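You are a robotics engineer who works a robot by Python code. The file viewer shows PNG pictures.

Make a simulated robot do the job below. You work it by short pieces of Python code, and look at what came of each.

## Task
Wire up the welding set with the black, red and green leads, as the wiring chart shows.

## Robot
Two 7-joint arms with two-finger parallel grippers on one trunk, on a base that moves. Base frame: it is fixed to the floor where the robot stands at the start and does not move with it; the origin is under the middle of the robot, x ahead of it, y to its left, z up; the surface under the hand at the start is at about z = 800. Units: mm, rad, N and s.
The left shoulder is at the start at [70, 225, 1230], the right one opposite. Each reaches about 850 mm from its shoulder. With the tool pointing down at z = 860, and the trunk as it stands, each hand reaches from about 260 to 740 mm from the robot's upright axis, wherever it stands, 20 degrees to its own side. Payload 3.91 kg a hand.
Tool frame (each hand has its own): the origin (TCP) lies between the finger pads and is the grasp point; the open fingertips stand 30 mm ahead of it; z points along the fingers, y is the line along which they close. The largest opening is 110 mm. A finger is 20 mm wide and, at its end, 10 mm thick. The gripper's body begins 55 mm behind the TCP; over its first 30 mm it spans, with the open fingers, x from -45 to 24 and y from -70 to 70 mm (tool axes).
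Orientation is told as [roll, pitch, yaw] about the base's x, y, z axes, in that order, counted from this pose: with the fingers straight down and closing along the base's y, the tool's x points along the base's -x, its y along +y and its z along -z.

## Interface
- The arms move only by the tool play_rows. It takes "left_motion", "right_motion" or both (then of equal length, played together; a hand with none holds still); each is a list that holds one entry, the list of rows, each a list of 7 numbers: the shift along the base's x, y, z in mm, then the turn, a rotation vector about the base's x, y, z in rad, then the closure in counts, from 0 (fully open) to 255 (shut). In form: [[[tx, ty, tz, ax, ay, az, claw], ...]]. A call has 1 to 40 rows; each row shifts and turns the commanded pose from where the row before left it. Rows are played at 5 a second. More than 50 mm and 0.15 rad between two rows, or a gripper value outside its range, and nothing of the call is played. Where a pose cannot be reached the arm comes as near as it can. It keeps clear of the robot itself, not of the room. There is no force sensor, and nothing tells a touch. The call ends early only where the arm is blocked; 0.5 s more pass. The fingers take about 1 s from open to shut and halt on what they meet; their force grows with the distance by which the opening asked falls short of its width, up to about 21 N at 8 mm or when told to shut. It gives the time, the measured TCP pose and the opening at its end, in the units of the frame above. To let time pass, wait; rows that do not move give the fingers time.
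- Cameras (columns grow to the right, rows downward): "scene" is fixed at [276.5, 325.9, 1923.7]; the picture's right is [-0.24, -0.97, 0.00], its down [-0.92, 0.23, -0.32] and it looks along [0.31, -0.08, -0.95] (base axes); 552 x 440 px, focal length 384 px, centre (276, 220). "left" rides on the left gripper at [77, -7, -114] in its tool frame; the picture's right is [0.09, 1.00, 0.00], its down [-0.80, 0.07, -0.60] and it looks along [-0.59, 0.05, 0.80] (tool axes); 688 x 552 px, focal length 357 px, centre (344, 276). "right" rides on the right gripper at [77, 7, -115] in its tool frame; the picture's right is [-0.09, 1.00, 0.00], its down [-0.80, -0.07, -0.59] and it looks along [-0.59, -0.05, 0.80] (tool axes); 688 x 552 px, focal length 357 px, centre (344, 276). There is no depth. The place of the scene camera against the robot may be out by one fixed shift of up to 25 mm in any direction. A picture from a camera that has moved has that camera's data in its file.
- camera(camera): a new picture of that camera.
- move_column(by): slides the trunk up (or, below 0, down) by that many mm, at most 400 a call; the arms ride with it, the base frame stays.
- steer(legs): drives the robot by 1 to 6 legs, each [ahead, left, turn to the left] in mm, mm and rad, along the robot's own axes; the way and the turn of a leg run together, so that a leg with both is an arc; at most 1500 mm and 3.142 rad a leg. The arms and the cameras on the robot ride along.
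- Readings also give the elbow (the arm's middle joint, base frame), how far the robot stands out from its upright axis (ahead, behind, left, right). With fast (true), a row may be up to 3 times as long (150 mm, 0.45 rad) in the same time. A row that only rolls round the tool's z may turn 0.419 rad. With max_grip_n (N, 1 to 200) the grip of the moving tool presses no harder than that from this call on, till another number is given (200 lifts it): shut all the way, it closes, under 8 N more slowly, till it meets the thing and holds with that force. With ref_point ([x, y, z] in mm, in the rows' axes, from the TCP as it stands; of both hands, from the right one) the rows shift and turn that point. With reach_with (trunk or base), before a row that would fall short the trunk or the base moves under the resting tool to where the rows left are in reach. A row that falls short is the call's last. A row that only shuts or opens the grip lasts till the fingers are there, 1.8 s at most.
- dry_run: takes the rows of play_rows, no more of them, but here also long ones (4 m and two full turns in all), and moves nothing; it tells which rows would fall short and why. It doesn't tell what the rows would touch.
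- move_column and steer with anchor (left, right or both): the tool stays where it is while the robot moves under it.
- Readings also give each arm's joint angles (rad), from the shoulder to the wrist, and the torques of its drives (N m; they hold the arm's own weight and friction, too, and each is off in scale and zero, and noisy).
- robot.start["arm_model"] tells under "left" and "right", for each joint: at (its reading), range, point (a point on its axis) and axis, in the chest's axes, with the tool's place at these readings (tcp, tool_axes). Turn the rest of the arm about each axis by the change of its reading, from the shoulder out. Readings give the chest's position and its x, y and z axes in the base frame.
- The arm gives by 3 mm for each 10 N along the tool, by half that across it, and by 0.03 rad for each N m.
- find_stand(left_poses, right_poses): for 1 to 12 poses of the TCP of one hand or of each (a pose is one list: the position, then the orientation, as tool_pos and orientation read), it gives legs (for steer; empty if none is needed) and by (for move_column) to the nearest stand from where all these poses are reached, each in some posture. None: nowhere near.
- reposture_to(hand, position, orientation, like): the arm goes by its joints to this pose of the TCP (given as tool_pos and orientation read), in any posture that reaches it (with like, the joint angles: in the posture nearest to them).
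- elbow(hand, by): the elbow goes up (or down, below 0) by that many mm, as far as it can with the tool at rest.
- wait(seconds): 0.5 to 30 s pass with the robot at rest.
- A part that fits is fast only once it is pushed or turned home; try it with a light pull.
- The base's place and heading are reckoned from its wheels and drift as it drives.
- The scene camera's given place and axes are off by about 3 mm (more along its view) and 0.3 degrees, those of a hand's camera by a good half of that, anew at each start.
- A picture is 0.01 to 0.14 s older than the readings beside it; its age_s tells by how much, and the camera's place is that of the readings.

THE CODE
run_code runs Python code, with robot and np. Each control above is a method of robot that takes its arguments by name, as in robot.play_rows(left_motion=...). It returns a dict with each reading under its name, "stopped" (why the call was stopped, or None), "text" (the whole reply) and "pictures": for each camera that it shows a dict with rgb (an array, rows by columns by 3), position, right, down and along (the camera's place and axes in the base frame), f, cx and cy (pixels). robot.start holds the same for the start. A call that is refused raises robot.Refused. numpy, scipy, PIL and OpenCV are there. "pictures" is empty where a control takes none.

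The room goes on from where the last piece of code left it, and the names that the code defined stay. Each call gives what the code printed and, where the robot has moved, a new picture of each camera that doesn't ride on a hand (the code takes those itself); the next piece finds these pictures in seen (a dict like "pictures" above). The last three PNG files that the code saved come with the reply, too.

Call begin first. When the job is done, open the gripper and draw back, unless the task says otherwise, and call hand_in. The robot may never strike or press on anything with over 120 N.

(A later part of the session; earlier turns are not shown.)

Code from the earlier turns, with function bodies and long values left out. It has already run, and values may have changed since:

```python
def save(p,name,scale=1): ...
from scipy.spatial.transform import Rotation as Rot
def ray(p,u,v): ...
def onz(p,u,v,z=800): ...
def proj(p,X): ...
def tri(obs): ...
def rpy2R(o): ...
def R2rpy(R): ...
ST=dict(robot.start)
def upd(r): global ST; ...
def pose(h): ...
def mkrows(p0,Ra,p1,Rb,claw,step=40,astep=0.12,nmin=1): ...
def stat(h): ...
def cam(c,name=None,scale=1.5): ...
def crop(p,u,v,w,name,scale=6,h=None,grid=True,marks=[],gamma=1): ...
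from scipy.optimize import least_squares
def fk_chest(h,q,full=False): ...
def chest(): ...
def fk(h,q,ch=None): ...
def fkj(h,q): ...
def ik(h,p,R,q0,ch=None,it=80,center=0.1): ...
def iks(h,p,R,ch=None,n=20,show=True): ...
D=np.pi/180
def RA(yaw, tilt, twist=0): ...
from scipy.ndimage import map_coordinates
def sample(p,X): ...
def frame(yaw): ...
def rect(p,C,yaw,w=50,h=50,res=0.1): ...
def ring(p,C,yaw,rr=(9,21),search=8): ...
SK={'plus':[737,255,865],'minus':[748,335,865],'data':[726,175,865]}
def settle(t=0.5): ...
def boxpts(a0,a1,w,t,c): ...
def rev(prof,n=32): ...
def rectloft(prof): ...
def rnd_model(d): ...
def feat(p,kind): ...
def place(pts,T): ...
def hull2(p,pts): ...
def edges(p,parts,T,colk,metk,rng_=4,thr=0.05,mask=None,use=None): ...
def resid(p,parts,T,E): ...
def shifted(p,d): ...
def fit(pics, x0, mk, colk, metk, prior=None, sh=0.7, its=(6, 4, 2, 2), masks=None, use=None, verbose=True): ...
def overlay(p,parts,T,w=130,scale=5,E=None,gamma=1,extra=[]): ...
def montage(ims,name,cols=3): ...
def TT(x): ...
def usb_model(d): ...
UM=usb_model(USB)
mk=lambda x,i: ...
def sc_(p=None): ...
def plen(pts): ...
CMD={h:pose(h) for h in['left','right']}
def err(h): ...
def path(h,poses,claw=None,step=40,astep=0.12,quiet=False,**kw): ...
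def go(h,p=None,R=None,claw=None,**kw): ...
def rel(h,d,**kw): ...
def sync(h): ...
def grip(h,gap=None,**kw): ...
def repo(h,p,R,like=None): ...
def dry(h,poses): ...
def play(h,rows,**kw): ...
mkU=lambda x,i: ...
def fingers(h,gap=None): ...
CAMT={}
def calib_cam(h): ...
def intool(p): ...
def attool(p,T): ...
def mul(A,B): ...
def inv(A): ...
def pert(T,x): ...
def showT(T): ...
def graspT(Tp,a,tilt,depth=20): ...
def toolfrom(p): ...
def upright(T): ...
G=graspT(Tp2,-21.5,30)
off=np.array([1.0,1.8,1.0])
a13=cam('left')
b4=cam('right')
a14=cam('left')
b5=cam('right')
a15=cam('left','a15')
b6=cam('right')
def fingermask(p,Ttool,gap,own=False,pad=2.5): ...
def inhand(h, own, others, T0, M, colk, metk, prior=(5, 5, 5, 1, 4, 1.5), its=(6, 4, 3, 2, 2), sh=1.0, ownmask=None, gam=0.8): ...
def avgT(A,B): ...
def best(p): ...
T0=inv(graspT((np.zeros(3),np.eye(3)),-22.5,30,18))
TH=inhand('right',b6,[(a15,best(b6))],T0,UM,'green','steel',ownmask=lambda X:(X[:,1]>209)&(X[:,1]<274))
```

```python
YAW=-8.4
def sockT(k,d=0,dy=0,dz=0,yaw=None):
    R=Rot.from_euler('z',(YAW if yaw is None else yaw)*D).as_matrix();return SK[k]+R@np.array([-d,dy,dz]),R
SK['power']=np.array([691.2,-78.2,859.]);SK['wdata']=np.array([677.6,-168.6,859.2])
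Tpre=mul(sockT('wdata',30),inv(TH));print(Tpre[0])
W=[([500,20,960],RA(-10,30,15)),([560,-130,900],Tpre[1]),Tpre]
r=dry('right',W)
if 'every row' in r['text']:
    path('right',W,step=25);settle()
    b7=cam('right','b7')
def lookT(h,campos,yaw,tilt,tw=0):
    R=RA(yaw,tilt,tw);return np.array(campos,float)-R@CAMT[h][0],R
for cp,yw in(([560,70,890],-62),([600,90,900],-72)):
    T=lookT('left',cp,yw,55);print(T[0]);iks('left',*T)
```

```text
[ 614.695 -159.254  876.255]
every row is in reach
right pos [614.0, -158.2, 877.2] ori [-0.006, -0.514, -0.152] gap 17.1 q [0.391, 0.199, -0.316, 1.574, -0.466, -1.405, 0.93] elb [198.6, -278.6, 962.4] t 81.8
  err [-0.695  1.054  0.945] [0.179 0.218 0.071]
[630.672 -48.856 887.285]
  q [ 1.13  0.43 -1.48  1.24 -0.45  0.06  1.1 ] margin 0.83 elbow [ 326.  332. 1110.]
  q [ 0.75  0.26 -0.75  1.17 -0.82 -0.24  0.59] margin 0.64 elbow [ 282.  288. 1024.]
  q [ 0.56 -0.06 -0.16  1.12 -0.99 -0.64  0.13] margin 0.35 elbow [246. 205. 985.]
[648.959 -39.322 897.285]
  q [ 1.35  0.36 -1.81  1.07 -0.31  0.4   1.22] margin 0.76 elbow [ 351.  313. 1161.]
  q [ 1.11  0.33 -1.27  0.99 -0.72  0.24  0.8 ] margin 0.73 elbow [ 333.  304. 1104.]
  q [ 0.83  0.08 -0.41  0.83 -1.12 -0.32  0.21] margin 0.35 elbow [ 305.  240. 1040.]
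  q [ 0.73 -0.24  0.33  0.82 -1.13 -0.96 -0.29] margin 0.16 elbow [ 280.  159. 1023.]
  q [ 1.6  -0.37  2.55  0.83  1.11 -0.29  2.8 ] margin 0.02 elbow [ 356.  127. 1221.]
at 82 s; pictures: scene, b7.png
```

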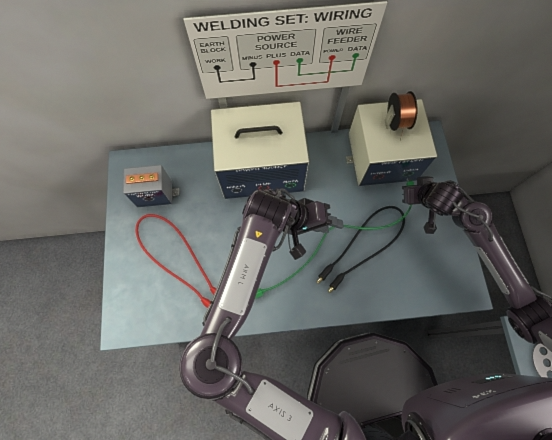

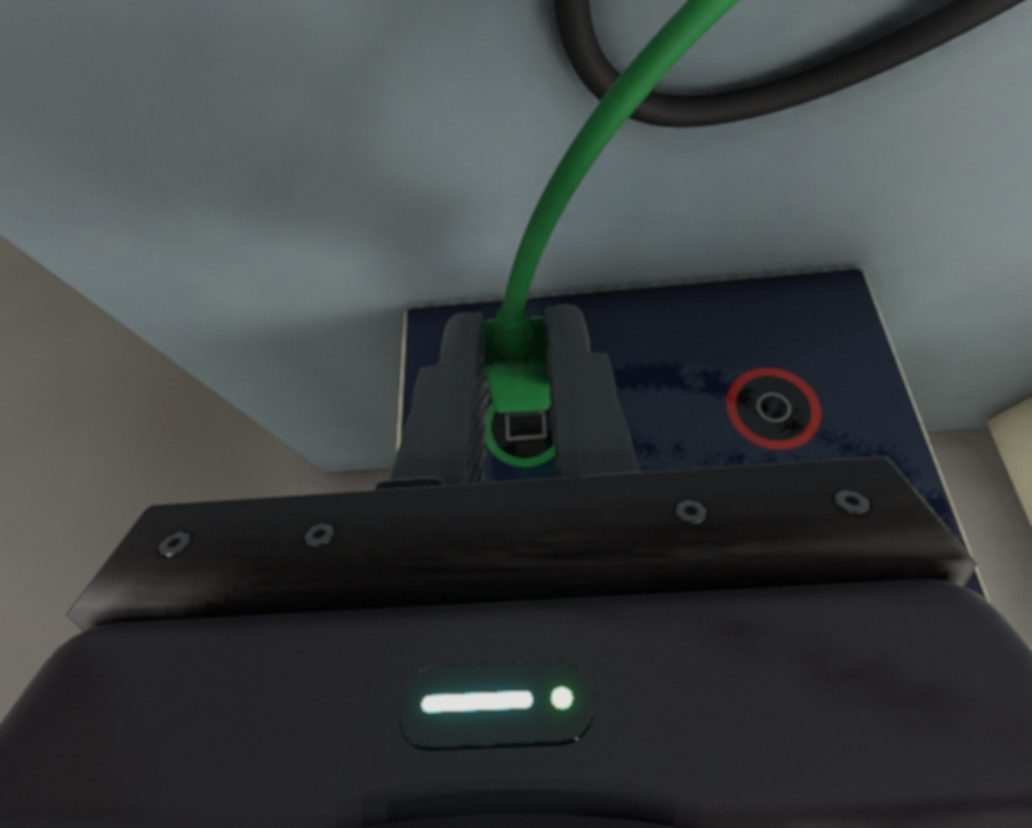

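```python
T=lookT('left',[560,85,890],-62,58)
W=[([560,80,980],RA(-40,30,-10)),T]
r=dry('left',W)
if 'every row' in r['text']:
    path('left',W,claw=250);settle()
    a16=cam('left','a16');b8=cam('right')
```

```text
every row is in reach
left pos [629.3, -37.9, 894.7] ori [-0.002, -1.012, -1.084] gap 2.2 q [1.381, 0.457, -1.95, 1.316, -0.086, 0.145, 1.412] elb [342.2, 341.2, 1175.6] t 85.4
  err [-1.35  -4.086  0.182] [-0.014  0.061 -0.206]
at 86 s; pictures: scene, a16.png
```

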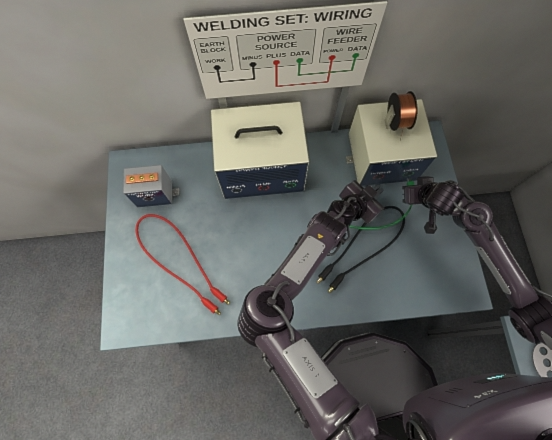

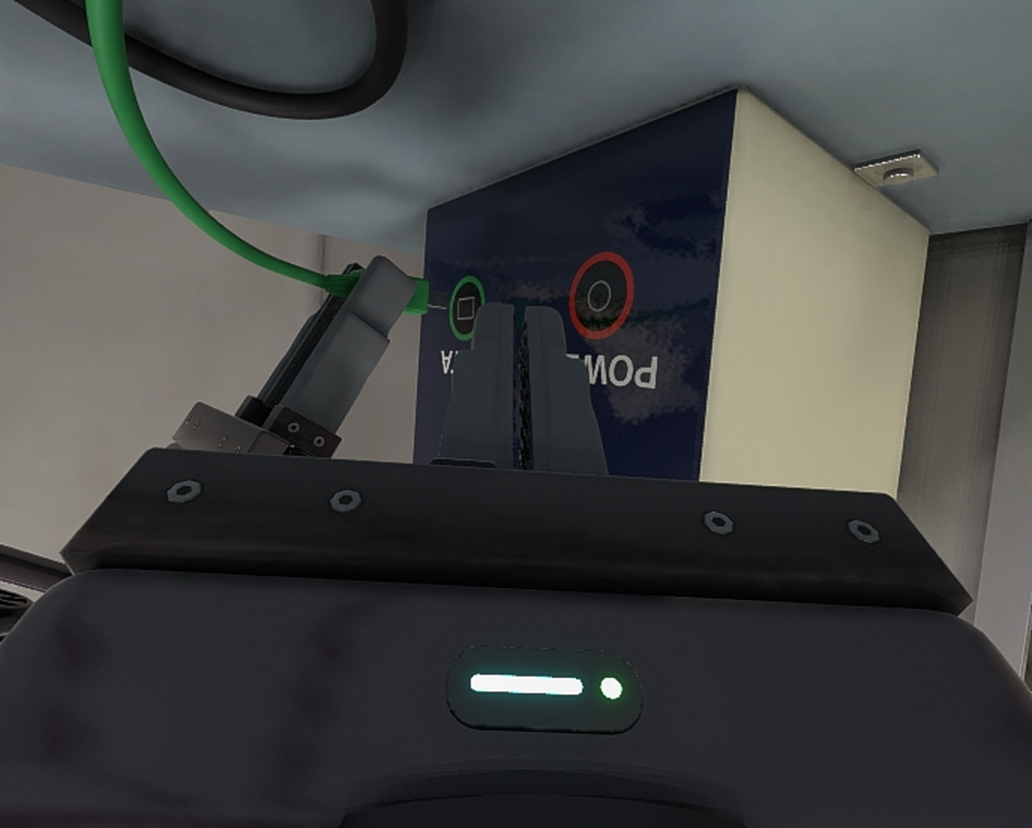

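```python
from scipy.ndimage import gaussian_filter1d
KIND={'plus':'red','power':'red','data':'green','wdata':'green','minus':'steel','work':'steel'}
RMID=14.75
def ringpts(p,k,C=None,span=4.0):
    n,l,z=frame(YAW);C=SK[k] if C is None else C
    th=np.linspace(0,2*np.pi,90,endpoint=False);dirs=np.cos(th)[:,None]*l+np.sin(th)[:,None]*z
    rs=np.arange(RMID-span-1.5,RMID+span+1.5,0.1)
    X=C+rs[None,:,None]*dirs[:,None,:];uv=proj(p,X.reshape(-1,3))
    im=p['rgb'].astype(float);ch={'red':0,'green':1,'steel':2}[KIND[k]]
    v=map_coordinates(im[...,ch],[uv[:,1],uv[:,0]],order=1,mode='nearest').reshape(90,-1)
    f=map_coordinates(feat(p,KIND[k]),[uv[:,1],uv[:,0]],order=1,mode='nearest').reshape(90,-1)
    gr=gaussian_filter1d(np.gradient(v,axis=1),3,axis=1)
    w=30
    sc=np.minimum(gr[:,:-w],-gr[:,w:]);j=sc.argmax(1);out=[]
    for i in range(90):
        a0=max(0,j[i]-8);a=a0+gr[i,a0:j[i]+9].argmax();b0=j[i]+w-8;b=b0+gr[i,b0:j[i]+w+9].argmin()
        m=(a+b)//2
        if sc[i,j[i]]>0.6 and abs(b-a-w)<7 and (KIND[k]=='steel' or f[i,m]>0.25) and min(gr[i,a],-gr[i,b])>0.45*max(gr[i,a],-gr[i,b]):
            out.append(proj(p,C+(rs[a]+rs[b])/2*dirs[i]))
    return np.array(out).reshape(-1,2)
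def onpanel(p,uv,C):
    n,l,z=frame(YAW);d=np.array(p['along'])+np.outer((uv[:,0]-p['cx'])/p['f'],p['right'])+np.outer((uv[:,1]-p['cy'])/p['f'],p['down'])
    o=np.array(p['position']);X=o+d*(((C-o)@n)/(d@n))[:,None]-C
    return np.c_[X@l,X@z]
def register(p,keys,sh=1.5,verbose=True):
    d=np.zeros(3)
    for span in(4,2,1.2):
        E={k:ringpts(shifted(p,d),k,span=span) for k in keys}
        def F(d):
            r=np.concatenate([np.linalg.norm(onpanel(shifted(p,d),E[k],SK[k]),axis=1)-RMID for k in keys if len(E[k])])/0.3
            return np.r_[np.sign(r)*np.sqrt(np.log1p(r*r)),d/sh]
        o=least_squares(F,d);d=o.x
    if verbose: print('  reg',p['cam'],d,{k:len(E[k]) for k in keys},'med %.2f'%(0.3*np.median(np.abs(o.fun[:-3]))))
    return shifted(p,d)
def sockdraw(k):
    n,l,z=frame(YAW);th=np.linspace(0,2*np.pi,40);c=np.cos(th)[:,None]*l+np.sin(th)[:,None]*z
    if KIND[k]=='green': hole=np.array([SK[k]+a*6.8*l+b*4.85*z for a,b in((1,1),(1,-1),(-1,-1),(-1,1))])
    else: hole=SK[k]+5.3*c
    return [SK[k]+RMID*c,hole]
def ownmaskf(p,M,T):
    return lambda X:X[:,1]<292
def measure(h,k,own,side,keys,M,colk,metk,prior=(3,3,3,1,2,1),ownmask=None,sidekeys=None,gam=0.7,its=(4,3,2,2),reg=True):
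    po=register(own,keys) if reg else own;pics=[po];Tt=toolfrom(po);masks=[ownmask]
    if side is not None:
        ps_=register(side,sidekeys or keys);pics.append(ps_);masks.append(fingermask(ps_,Tt,ST[h+'_finger_gap']))
    T0=mul(Tt,TH)
    x,ps,Es=fit(pics,np.zeros(6),lambda x,i:(M,pert(T0,x)),colk,metk,prior=np.array(prior,float),sh=0.01,its=its,masks=masks,verbose=False)
    T=pert(T0,x);print('  dx',x,[sum(map(len,E)) for E in Es])
    L=M[1][1][:,0].max() if M is UM else 16
    for nm,TT_ in(('model',T0),('fit',T)):
        Q=mul(inv(sockT(k)),TT_);e=Rot.from_matrix(Q[1]).as_euler('xyz')/D
        print('  ',nm,'face',Q[0],'tip',Q[0]+Q[1][:,0]*L,'yaw %.1f pitch %.1f roll %.1f'%(e[2],e[1],e[0]))
    montage([overlay(p,M,T,E=E,w=110,scale=7,gamma=gam,extra=sockdraw(k)) for p,E in zip(ps,Es)],'m')
    return T,Tt
om=lambda X:(X[:,1]>209)&(X[:,1]<274)
T,Tt=measure('right','wdata',b8,a16,['wdata','power'],UM,'green',None,ownmask=om)
```

```text
reg right [0.58  0.284 1.19 ] {'wdata': 35, 'power': 82} med 0.09
  reg left [ 1.952  4.241 -1.164] {'wdata': 71, 'power': 90} med 0.13
  dx [ 2.465 -0.213 -0.558 -0.429 -1.04   0.151] [95, 28]
   model face [-29.115   0.465  -0.485] tip [-15.716   0.451  -0.577] yaw -0.1 pitch 0.4 roll 0.2
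   fit face [-26.654   0.252  -1.061] tip [-13.255   0.273  -0.911] yaw 0.1 pitch -0.6 roll -0.2
at 86 s; pictures: m.png
```

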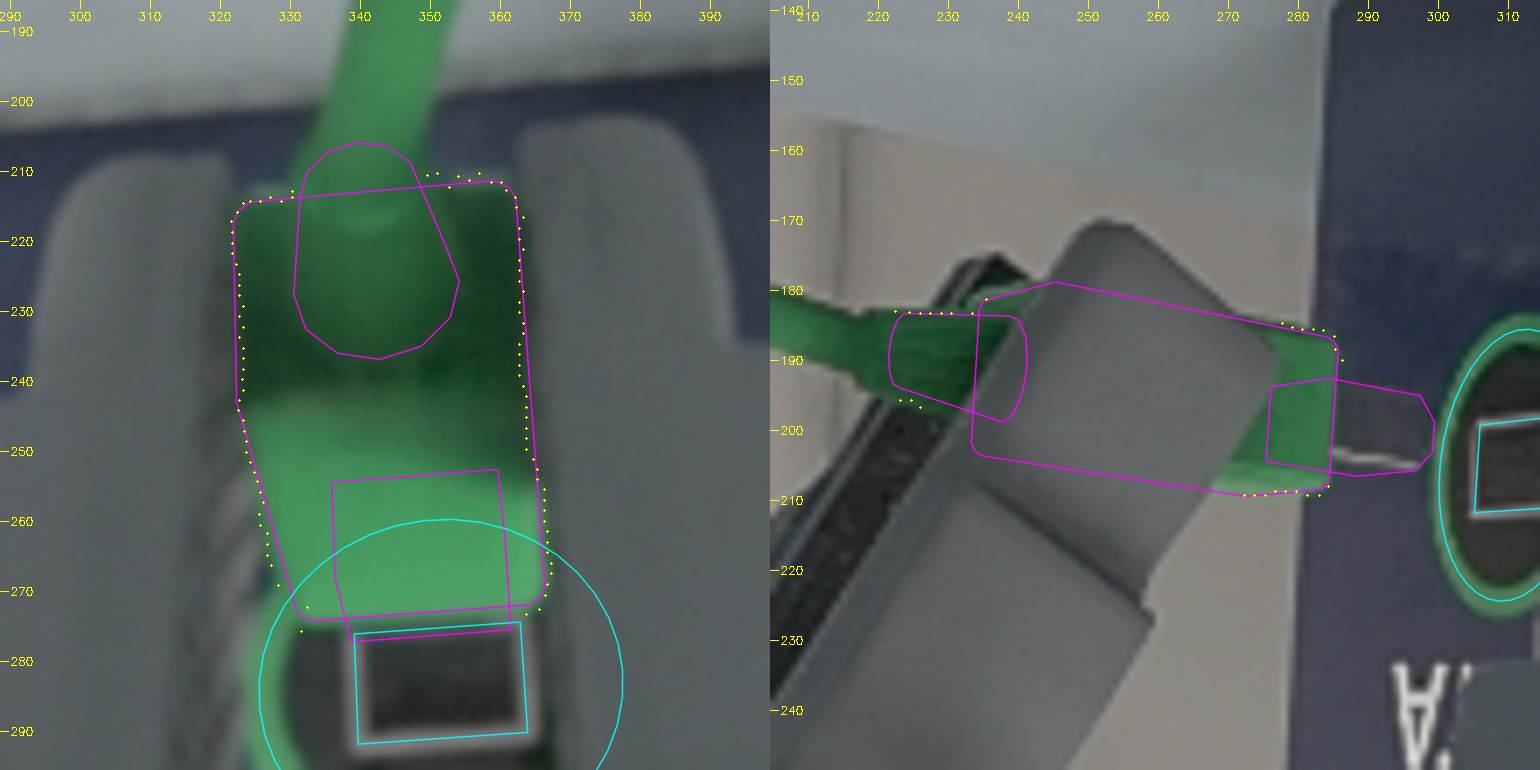

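```python
TH=mul(inv(Tt),T)
def srel(h,dn=0,dl=0,dz=0,**kw):
    n,l,z=frame(YAW);kw.setdefault('quiet',True);return rel(h,dn*n+dl*l+dz*z,**kw)
srel('right',10,-0.3,0.7,step=4);settle()
a17=cam('left');b9=cam('right');print(err('right'))
T,Tt=measure('right','wdata',b9,a17,['wdata','power'],UM,'green',None,ownmask=lambda X:(X[:,1]>209)&(X[:,1]<255))
```

```text
(array([-0.244, -0.289, -1.055]), array([0.228, 0.211, 0.099]))
  reg right [ 0.722 -0.489  0.039] {'wdata': 28, 'power': 87} med 0.07
  reg left [ 2.009  4.154 -1.109] {'wdata': 63, 'power': 90} med 0.11
  dx [-0.138 -0.008  0.161 -0.049 -0.134  0.022] [71, 27]
   model face [-16.408   0.294  -0.592] tip [-3.009  0.345 -0.405] yaw 0.2 pitch -0.8 roll -0.1
   fit face [-16.548   0.286  -0.433] tip [-3.15   0.341 -0.214] yaw 0.2 pitch -0.9 roll -0.2
at 87 s; pictures: scene, m.png
```

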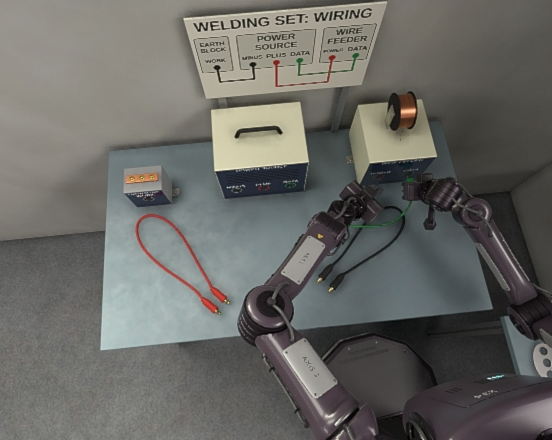

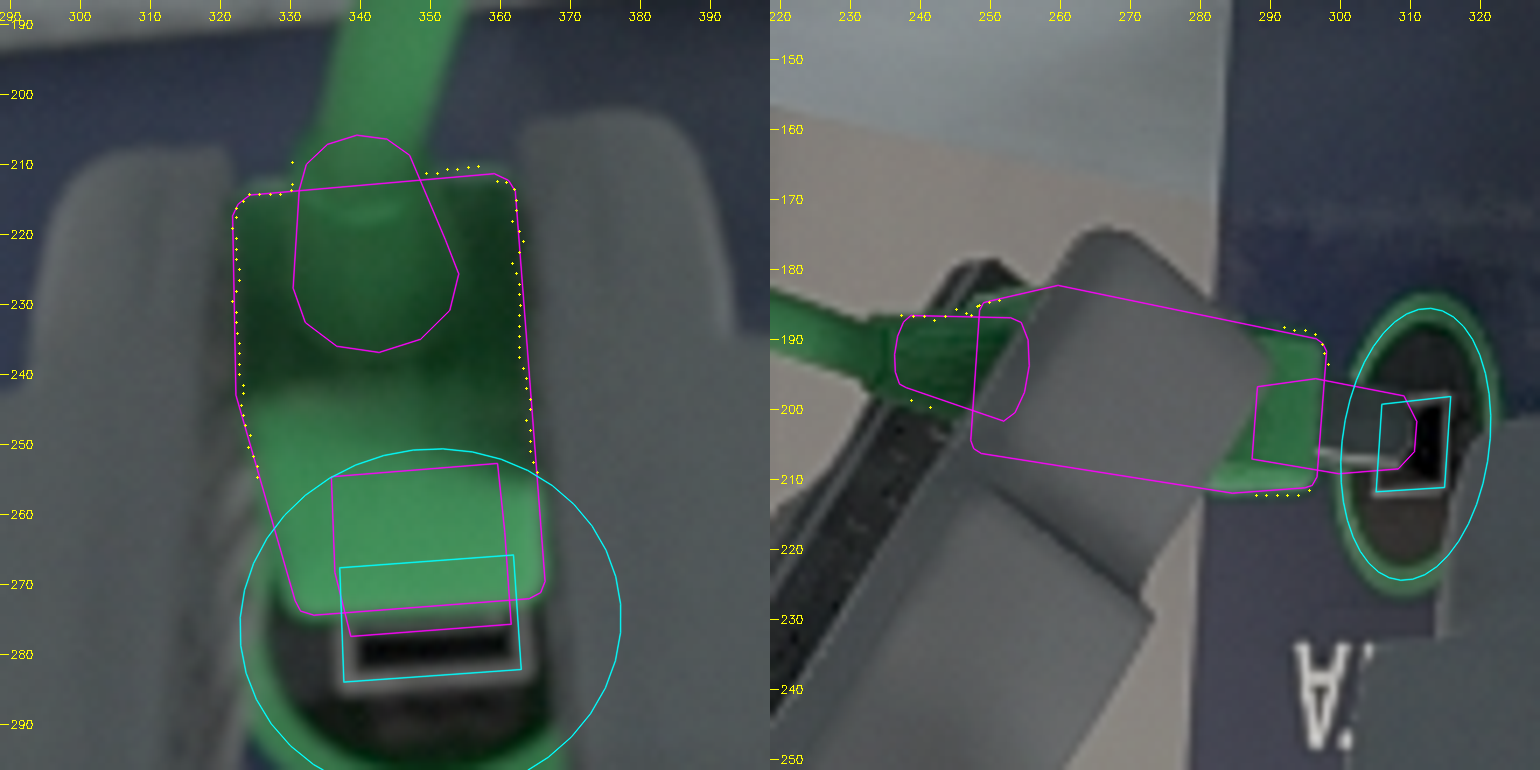

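```python
def tq(h): return np.array(ST[h+'_joint torques'])
print(tq('right'))
srel('right',9,-0.3,0.1,step=3);settle()
a18=cam('left');b10=cam('right');print(err('right'),tq('right'))
T,Tt=measure('right','wdata',b10,a18,['wdata','power'],UM,'green',None,ownmask=lambda X:(X[:,1]>209)&(X[:,1]<250))
```

```text
[13.73 -0.1   2.58  8.05  0.34  0.23 -0.01]
(array([-1.804,  1.023,  0.145]), array([0.286, 0.26 , 0.242])) [15.34  0.47  3.8   7.42  0.77  0.51  0.02]
  reg right [ 0.537 -0.207 -0.567] {'wdata': 21, 'power': 86} med 0.06
  reg left [ 1.459  2.499 -0.911] {'wdata': 49, 'power': 90} med 0.12
  dx [-0.23   0.034  0.312  0.226 -0.826 -0.107] [65, 24]
   model face [-8.101  0.735 -0.035] tip [5.298 0.826 0.131] yaw 0.4 pitch -0.7 roll -0.1
   fit face [-8.335  0.769  0.273] tip [5.06  0.835 0.633] yaw 0.3 pitch -1.5 roll 0.1
at 89 s; pictures: scene, m.png
```

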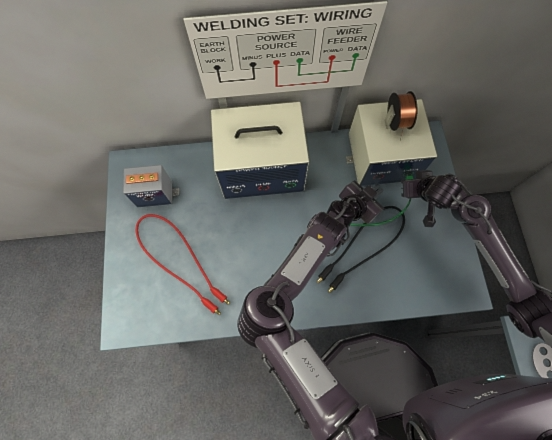

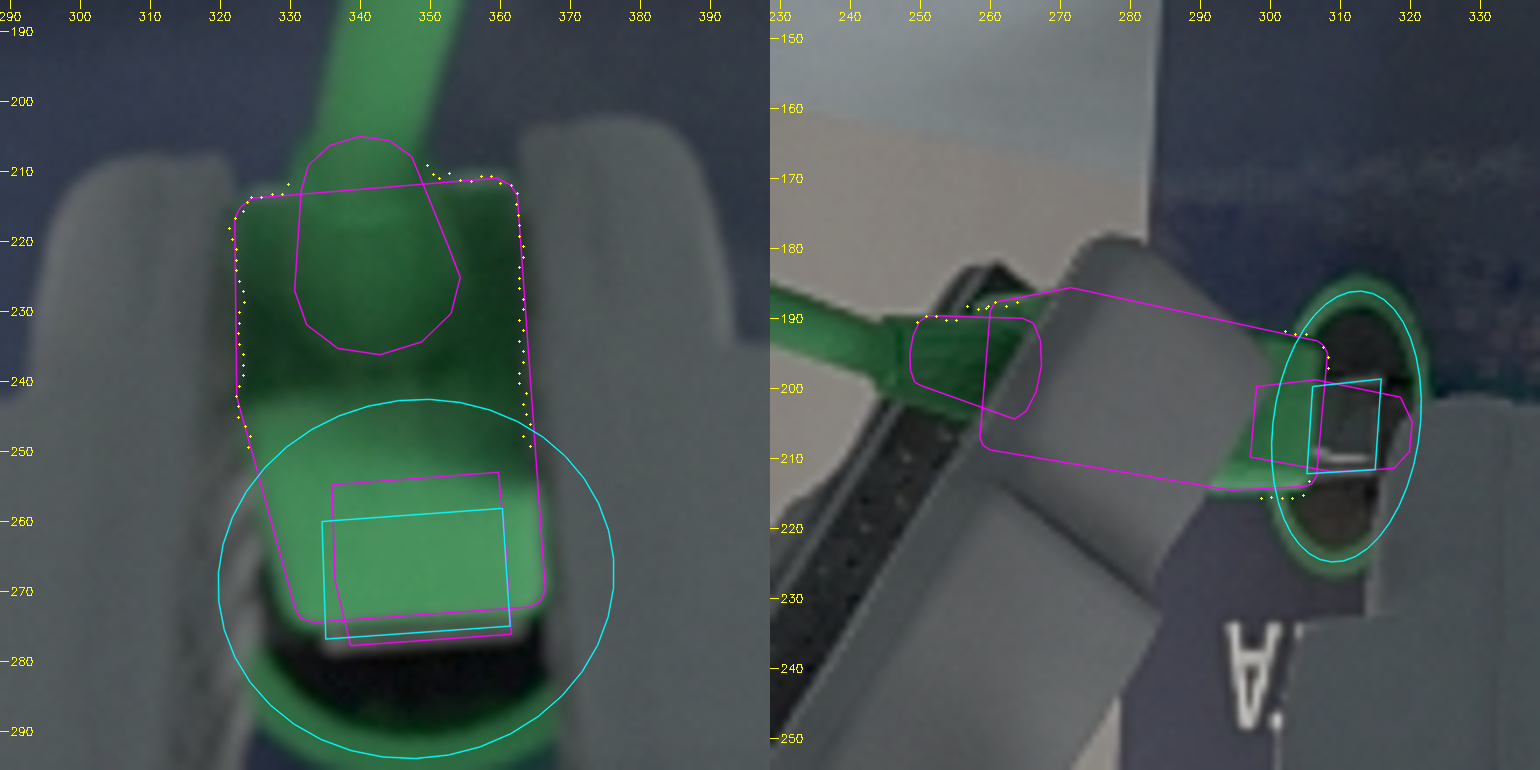

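```python
def quick(h,k,keys):
    p=cam(h);po=register(p,keys,verbose=False);Q=mul(inv(sockT(k)),mul(toolfrom(po),TH));return p,Q[0]
for d in (4,3,2,2):
    srel('right',d,-0.1,0,step=2);settle()
    p,q=quick('right','wdata',['wdata','power']);print(d,'face',q,'err',err('right')[0],tq('right'))
a19=cam('left')
T,Tt=measure('right','wdata',p,a19,['wdata','power'],UM,'green',None,ownmask=lambda X:(X[:,1]>209)&(X[:,1]<240))
```

```text
4 face [-4.986  0.828  0.013] err [-3.046  1.906  0.945] [15.84  0.85  4.05  7.27  0.92  0.67  0.  ]
3 face [-3.784  0.695  0.035] err [-3.699  1.543  1.645] [17.57  1.39  4.45  7.33  1.26  1.21  0.02]
2 face [ 0.049  0.852 -0.053] err [-3.463  0.234  1.345] [16.37  1.24  4.58  7.37  1.09  0.89  0.  ]
2 face [ 0.573  0.755 -0.093] err [-4.427  2.926  1.045] [17.38  1.49  4.76  7.34  1.26  1.14  0.05]
  reg right [1.52  0.185 0.676] {'wdata': 19, 'power': 89} med 0.05
  reg left [ 1.539  2.4   -0.863] {'wdata': 46, 'power': 90} med 0.11
  dx [-0.915  0.213  0.48  -0.306 -0.257  0.237] [52, 25]
   model face [ 0.573  0.755 -0.093] tip [13.972  0.866  0.021] yaw 0.5 pitch -0.5 roll -0.3
   fit face [-0.347  0.964  0.378] tip [13.051  1.13   0.552] yaw 0.7 pitch -0.7 roll -0.6
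at 94 s; pictures: scene, m.png
```

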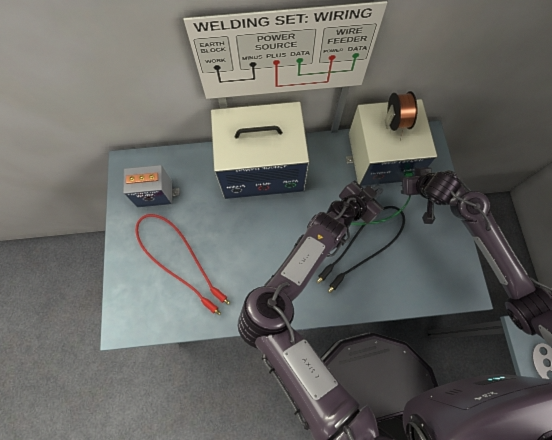

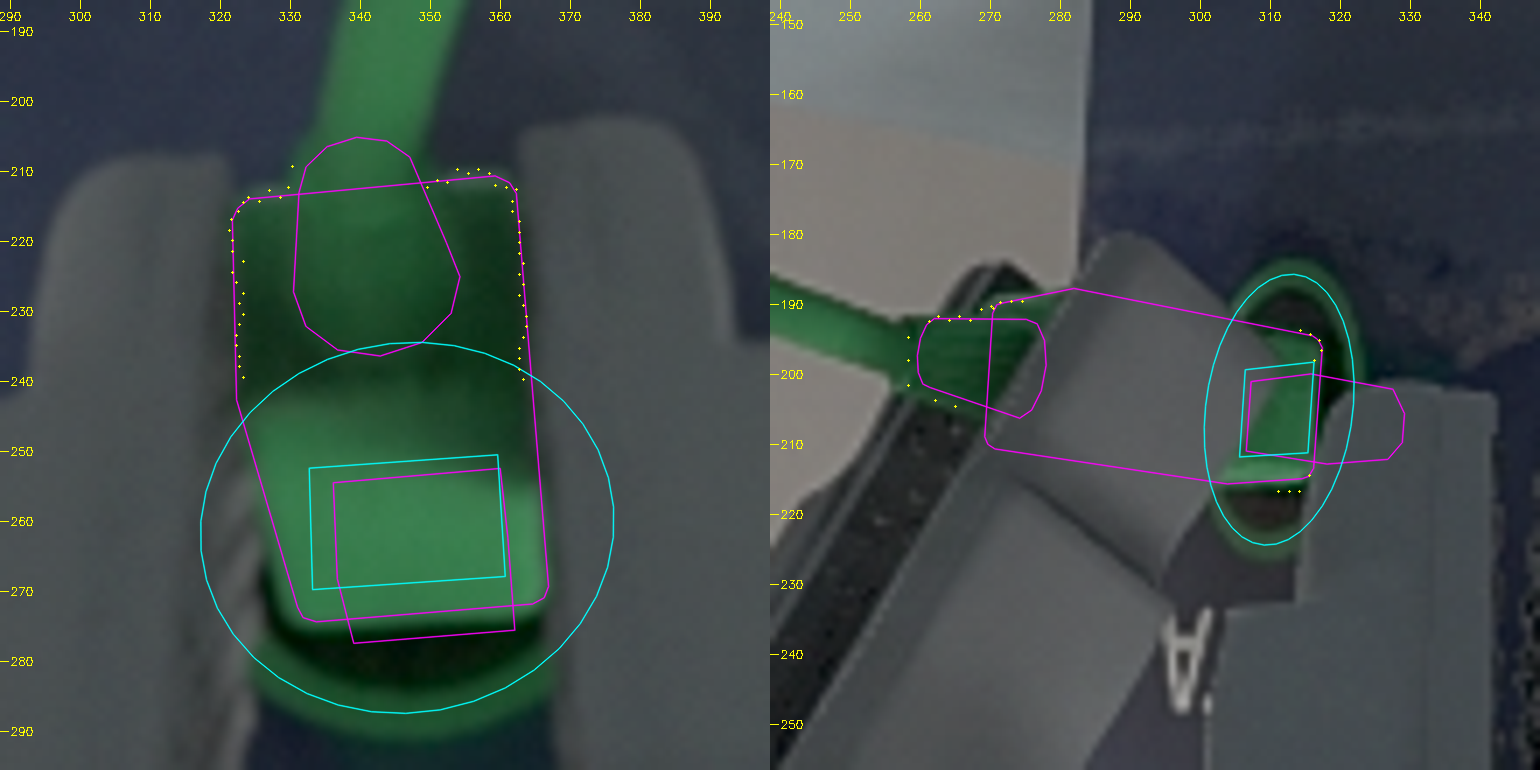

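```python
for d in (1.5,-4,-2,-1.5,1.5):
    srel('right',d,0,0,step=2);settle()
    p,q=quick('right','wdata',['wdata','power']);print(d,'face',q,'err',err('right')[0],tq('right'))
```

```text
!! far from the aim
t: 94.0
left_tool_pos: [628.0, -37.0, 895.5]
left_orientation: [0.003, -1.012, -1.087]
left_finger_gap: 2.2
left_joint angles: [1.379, 0.454, -1.95, 1.311, -0.084, 0.147, 1.412]
left_joint torques: [19.2, 0.14, 8.06, -0.12, 1.72, 0.21, 0.11]
left_elbow: [342.7, 343.6, 1172.1]
right_tool_pos: [639.8,
1.5 face [ 0.68   0.778 -0.125] err [-5.811  3.145  1.045] [18.56  1.61  5.06  7.39  1.49  1.52  0.05]
-4 face [ 0.886  0.863 -0.035] err [-1.954  2.56   0.945] [15.77  1.23  3.78  7.56  0.91  0.71  0.06]
-2 face [ 0.497  0.697 -0.17 ] err [-0.075  2.268  0.745] [12.88  1.06  2.82  7.19  0.49 -0.13  0.13]
-1.5 face [ 0.539  0.727 -0.128] err [1.308 2.049 0.545] [11.3   0.2   1.84  6.75  0.01 -0.81  0.09]
1.5 face [ 0.444  0.736 -0.05 ] err [-0.175  2.268  0.645] [12.94  0.05  2.78  7.12  0.24 -0.58  0.04]
at 98 s; pictures: scene
```

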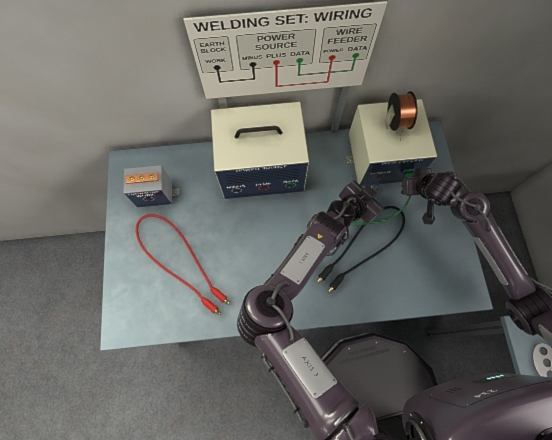

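```python
grip('right',40)
go('right',CMD['right'][0]-60*CMD['right'][1][:,2],step=15);settle()
a20=cam('left');crop(a20,300,200,160,'c',6,h=120,gamma=0.7)
path('left',[([560,60,990],RA(-50,35)),([500,250,1000],RA(-30,10))]);settle()
save(sc_(),'sc.png',2)
```

```text
right gap 40.3
right pos [611.4, -156.8, 929.7] ori [-0.005, -0.517, -0.149] gap 40.3 q [0.415, 0.106, -0.202, 1.662, -0.581, -1.555, 0.925] elb [209.2, -254.0, 960.6] t 101.8
  err [0.922 2.147 0.526] [0.202 0.041 0.271]
crop c origin 220 140 scale 6
left pos [500.5, 247.6, 999.9] ori [-0.006, -0.174, -0.524] gap 2.2 q [2.011, 0.958, -2.03, 1.871, -1.243, 0.15, 1.95] elb [239.3, 459.3, 1302.0] t 104.6
  err [ 0.5 -2.4 -0.1] [-0.278  0.196 -0.083]
at 105 s; pictures: scene, c.png, sc.png
```

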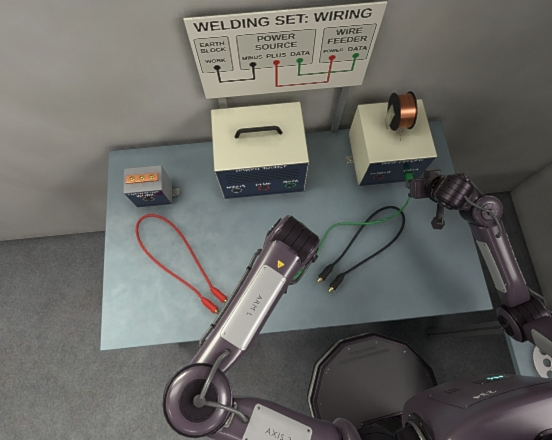

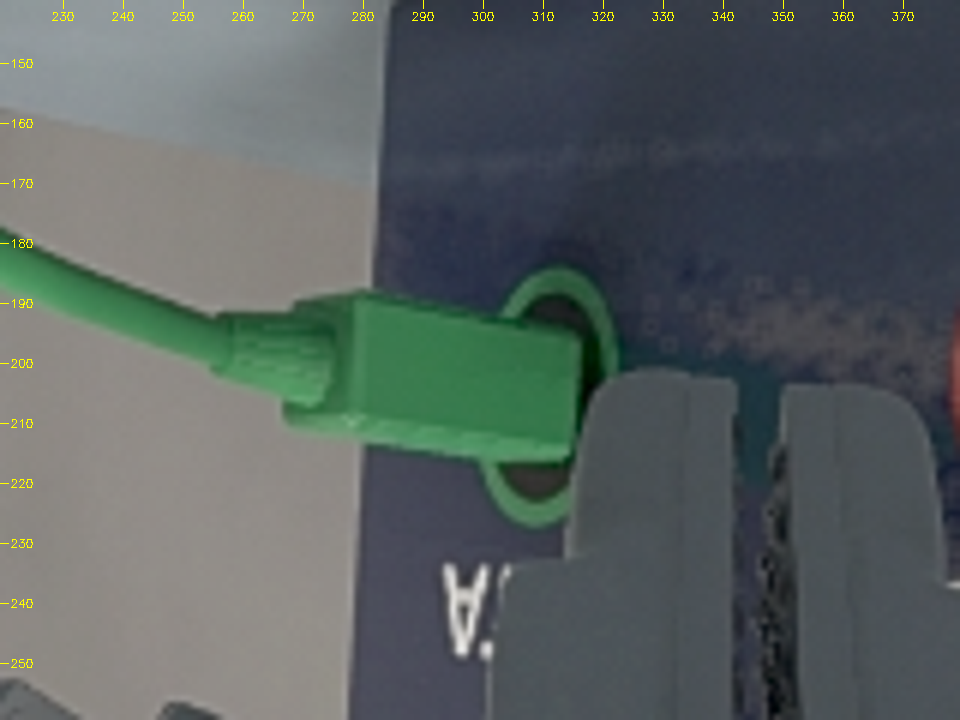

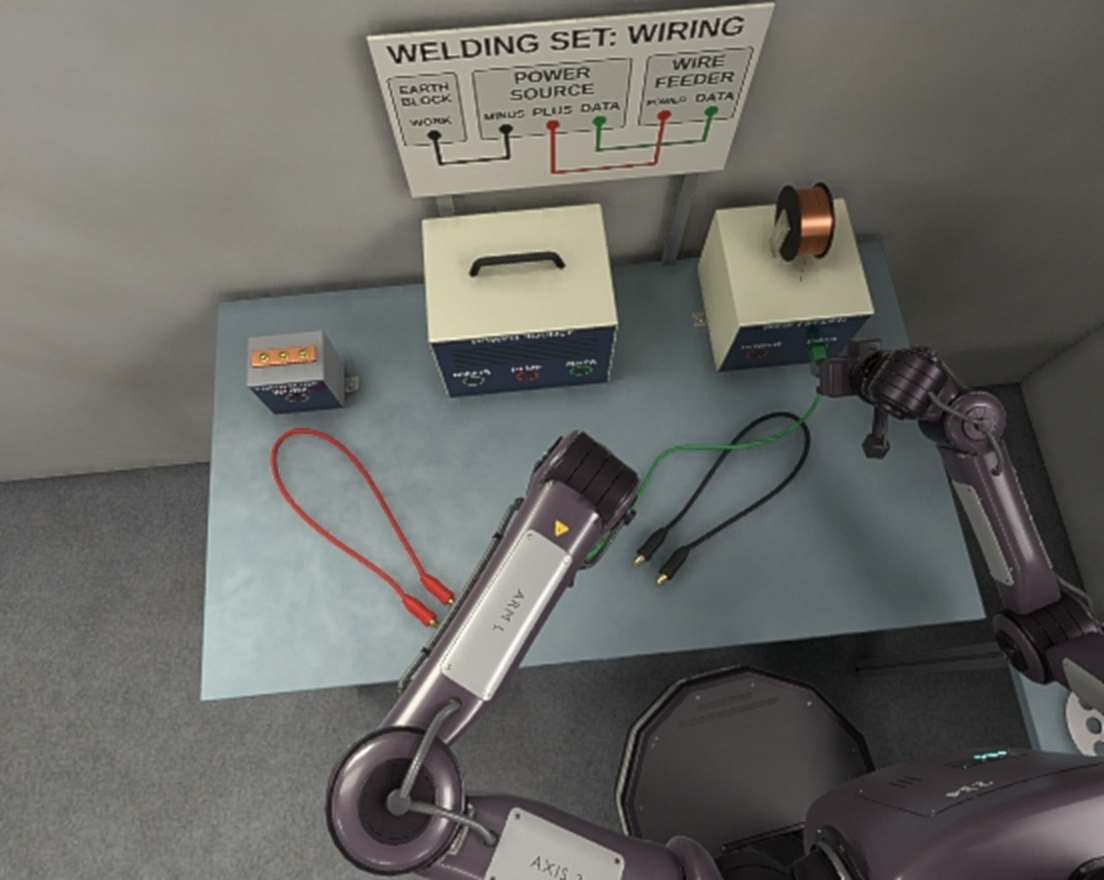

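```python
go('left',[480,330,900],RA(0,0),claw=100);settle()
a21=cam('left','a21')
```

```text
left pos [480.1, 327.0, 901.4] ori [0.002, 0.004, -0.004] gap 67.0 q [1.833, 0.988, -2.136, 1.696, -1.211, 0.096, 2.253] elb [244.4, 465.7, 1266.7] t 106.6
  err [ 0.1 -3.   1.4] [ 0.115  0.229 -0.229]
at 107 s; pictures: scene, a21.png
```

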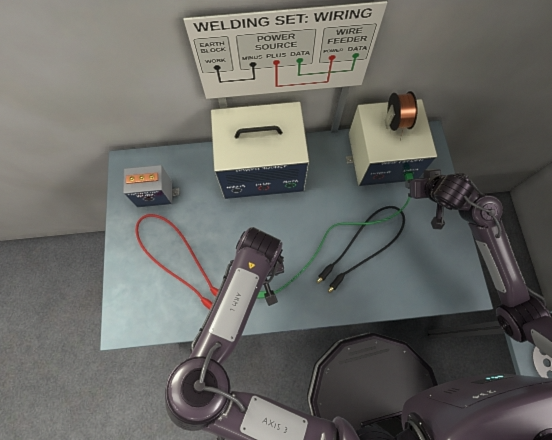

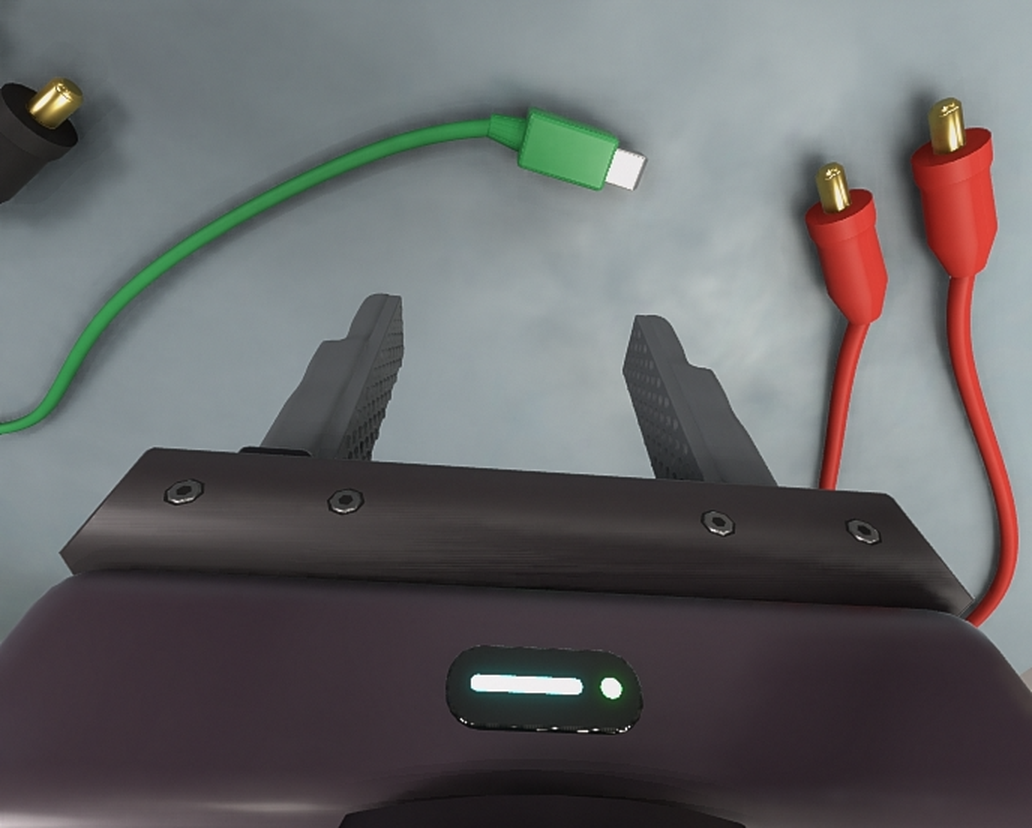

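```python
ZT=801.3
def tablefit(pics,x0,M,colk,metk,prior=(10,10,0.5,10,1,1),its=(8,5,3,2,2),sh=0.5,masks=None,w=140):
    x,ps,Es=fit(pics,np.array(x0,float),lambda x,i:(M,TT(x)),colk,metk,prior=np.array(prior,float),sh=sh,its=its,masks=masks);print(x)
    montage([overlay(p,M,TT(x),E=E,w=w,scale=4,gamma=0.5 if colk=='black' else 0.9) for p,E in zip(ps,Es)],'m')
    return x
A=onz(a21,610/1.5,160/1.5,ZT+7.6);B=onz(a21,524/1.5,133/1.5,ZT+7.6)
xg=tablefit([a21],np.r_[A,np.arctan2(*(A-B)[[1,0]])/D,0,0],UM,'green','steel',prior=(10,10,1,10,3,10),sh=0.01)
G=graspT(TT(np.r_[xg[:4],0,0]),-21,30,24);print(G[0])
iks('left',*G)
print('ins');iks('left',*graspT(sockT('data'),-21,30,24))
```

```text
pic 43 n 142 med|r| 0.26 shift [-0.  0.  0.]
[441.54  357.146 808.619  78.193   3.492  -5.599]
[434.788 324.844 829.404]
  q [ 0.    0.6  -0.39  1.91  0.18 -1.79  1.61] margin 0.22 elbow [ 91. 387. 977.]
  q [-0.03  0.42 -0.14  1.9  -0.49 -1.81  2.02] margin 0.20 elbow [ 83. 345. 954.]
  q [ 1.71  0.64 -2.35  1.79 -1.29 -0.35 -2.16] margin 0.18 elbow [ 322.  392. 1249.]
ins
  q [ 1.27  0.56 -1.45  1.13 -0.9  -0.37  1.81] margin 0.56 elbow [ 326.  367. 1153.]
  q [ 0.59  0.1  -0.08  1.21 -0.54 -1.22  0.47] margin 0.50 elbow [255. 253. 992.]
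  q [ 0.94  0.47 -0.81  1.1  -0.99 -0.72  1.42] margin 0.48 elbow [ 301.  348. 1079.]
  q [ 0.57 -0.19  0.1   1.23  0.41 -1.25 -0.6 ] margin 0.21 elbow [249. 169. 992.]
at 107 s; pictures: m.png
```

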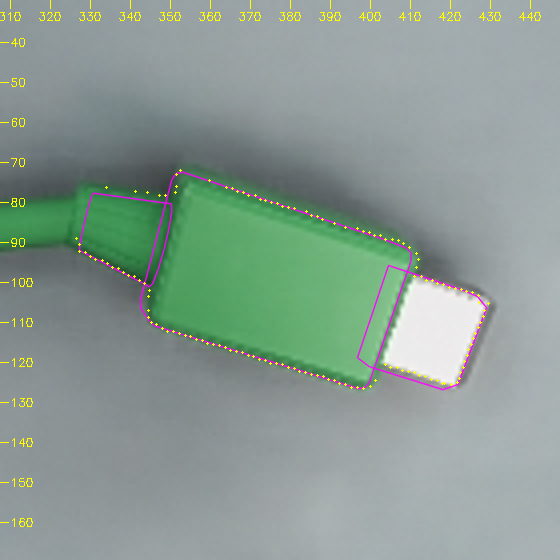

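```python
G=graspT(TT(np.r_[xg[:2],808,xg[3],0,0]),-16,30,29.5);print(G[0])
c,C=chest()
for dz in(0,100,180):
    print(dz);iks('left',*G,ch=(c+[0,0,dz],C));print(' ins');iks('left',*graspT(sockT('data'),-16,30,29.5),ch=(c+[0,0,dz],C))
dry('left',[(G[0]+[0,0,50],G[1]),G])
```

```text
[435.248 327.047 833.548]
0
  q [ 0.01  0.61 -0.41  1.92  0.24 -1.8   1.57] margin 0.21 elbow [ 93. 391. 979.]
  q [-0.03  0.41 -0.12  1.9  -0.52 -1.81  2.02] margin 0.19 elbow [ 83. 342. 953.]
  q [ 1.72  0.64 -2.36  1.8  -1.29 -0.35 -2.17] margin 0.17 elbow [ 320.  394. 1252.]
  q [ 0.16  0.72 -0.68  1.88  0.77 -1.84  1.26] margin 0.17 elbow [ 123.  414. 1002.]
 ins
  q [ 1.36  0.55 -1.6   1.13 -0.87 -0.3   1.89] margin 0.59 elbow [ 332.  366. 1174.]
  q [ 0.92  0.45 -0.74  1.09 -0.99 -0.77  1.37] margin 0.47 elbow [ 300.  342. 1073.]
  q [ 0.57  0.03 -0.03  1.23 -0.37 -1.26  0.25] margin 0.44 elbow [251. 234. 988.]
  q [ 0.6  -0.22  0.12  1.22  0.5  -1.24 -0.7 ] margin 0.18 elbow [254. 161. 998.]
100
  q [ 0.07  0.53 -0.63  1.6   0.77 -1.55  1.22] margin 0.46 elbow [ 106.  365. 1066.]
  q [ 0.02  0.56 -0.51  1.65  0.21 -1.55  1.69] margin 0.45 elbow [  94.  376. 1070.]
  q [ 1.33  0.63 -2.15  1.51 -1.21 -0.55 -2.34] margin 0.25 elbow [ 314.  389. 1259.]
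  q [ 0.09 -0.16 -0.02  1.46  1.41 -0.88 -0.01] margin 0.06 elbow [ 117.  176. 1036.]
 ins
  q [ 1.06  0.44 -1.34  0.89 -0.71 -0.4   1.55] margin 0.76 elbow [ 318.  336. 1196.]
  q [ 0.76  0.34 -0.68  0.91 -0.66 -0.73  1.  ] margin 0.74 elbow [ 282.  313. 1132.]
  q [ 0.58  0.13 -0.21  0.97 -0.37 -0.96  0.38] margin 0.53 elbow [ 251.  259. 1090.]
  q [ 0.55 -0.14  0.12  1.    0.13 -1.01 -0.36] margin 0.26 elbow [ 243.  186. 1085.]
180
  q [ 0.13  0.55 -0.64  1.37 -0.19 -1.35  2.15] margin 0.65 elbow [ 122.  373. 1152.]
  q [ 0.05  0.18 -0.39  1.25  0.96 -1.16  0.84] margin 0.51 elbow [ 104.  271. 1114.]
  q [ 0.97  0.61 -1.83  1.22 -1.08 -0.74 -2.64] margin 0.36 elbow [ 282.  380. 1259.]
 ins
  q [ 0.68  0.1  -0.33  0.6  -0.28 -0.67  0.37] margin 0.51 elbow [ 274.  250. 1188.]
  q [ 0.82  0.21 -0.82  0.54 -0.47 -0.49  0.91] margin 0.50 elbow [ 298.  274. 1216.]
  q [ 0.99  0.24 -1.43  0.51 -0.53 -0.22  1.45] margin 0.47 elbow [ 322.  278. 1250.]
  q [ 0.65 -0.15  0.28  0.62  0.15 -0.72 -0.49] margin 0.25 elbow [ 268.  185. 1185.]
  q [ 0.78 -0.28  0.75  0.57  0.4  -0.59 -1.05] margin 0.12 elbow [ 288.  154. 1213.]
  q [ 1.08 -0.3   1.75  0.51  0.52 -0.17 -1.95] margin 0.10 elbow [ 328.  156. 1268.]
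left hand would fall short: row 1, 2 (row 1: joint 5, 7 at its end (1 is at the shoulder); short by 25.0 mm and 0.75 rad; another posture of the arm reaches the last pose; with reach_with the robot looks for a place from which the rows are in reach)
at 107 s; pictures: scene
```

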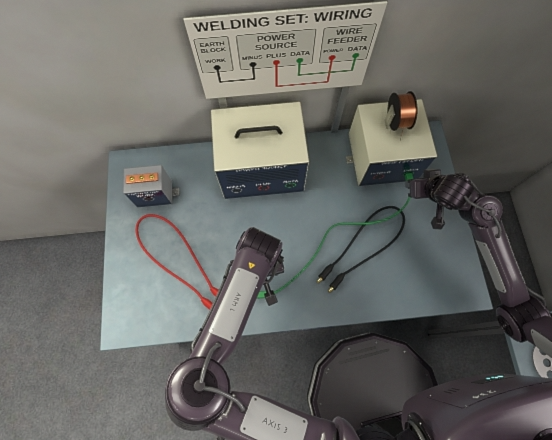

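```python
def column(by):
    r=upd(robot.move_column(by=by));print(r['stopped'],ST['chest position']);settle()
    for h in CMD: CMD[h]=pose(h)
rel('right',[-40,0,0],quiet=True)
column(130)
repo('left',G[0]+[0,0,80],G[1],[0.1,0.55,-0.55,1.7,0.1,-1.6,1.8])
Tins=graspT(sockT('data',30),-16,30,29.5)
dry('left',[G,(G[0]+[0,0,60],G[1]),([560,240,900],RA(30,30)),Tins])
```

```text
None [6.1, 1.5, 1360.9]
left pos [435.1, 326.4, 913.7] ori [-0.005, -0.522, 1.362] gap 67.0 q [-0.017, 0.579, -0.41, 1.812, 0.091, -1.67, 1.724] elb [86.9, 384.3, 1103.2] t 115.0
every row is in reach
at 115 s; pictures: scene
```

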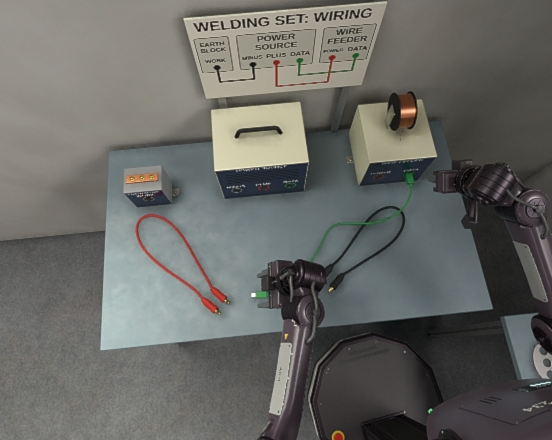

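```python
go('left',G[0]+[0,0,22],G[1],claw=170,step=20);settle()
a22=cam('left')
xg=tablefit([a22,a21],np.r_[xg[:4],0,0],UM,'green','steel',prior=(10,10,2,10,3,10),sh=np.r_[[0.01]*3,[1.5]*3],w=200)
print(toolfrom(a22)[0]-CMD['left'][0])
```

```text
left pos [434.9, 326.4, 856.0] ori [-0.001, -0.523, 1.364] gap 36.7 q [0.014, 0.56, -0.501, 1.641, 0.115, -1.536, 1.772] elb [88.3, 375.3, 1102.1] t 116.7
  err [-0.348 -0.647  0.452] [-0.044 -0.042 -0.07 ]
  pic 44 n 133 med|r| 0.21 shift [-0. -0. -0.]
  pic 43 n 147 med|r| 0.67 shift [0.022 1.412 0.304]
[441.568 358.309 809.018  77.932  -1.273  -2.062]
[-0.212  0.883  1.155]
at 117 s; pictures: scene, m.png
```

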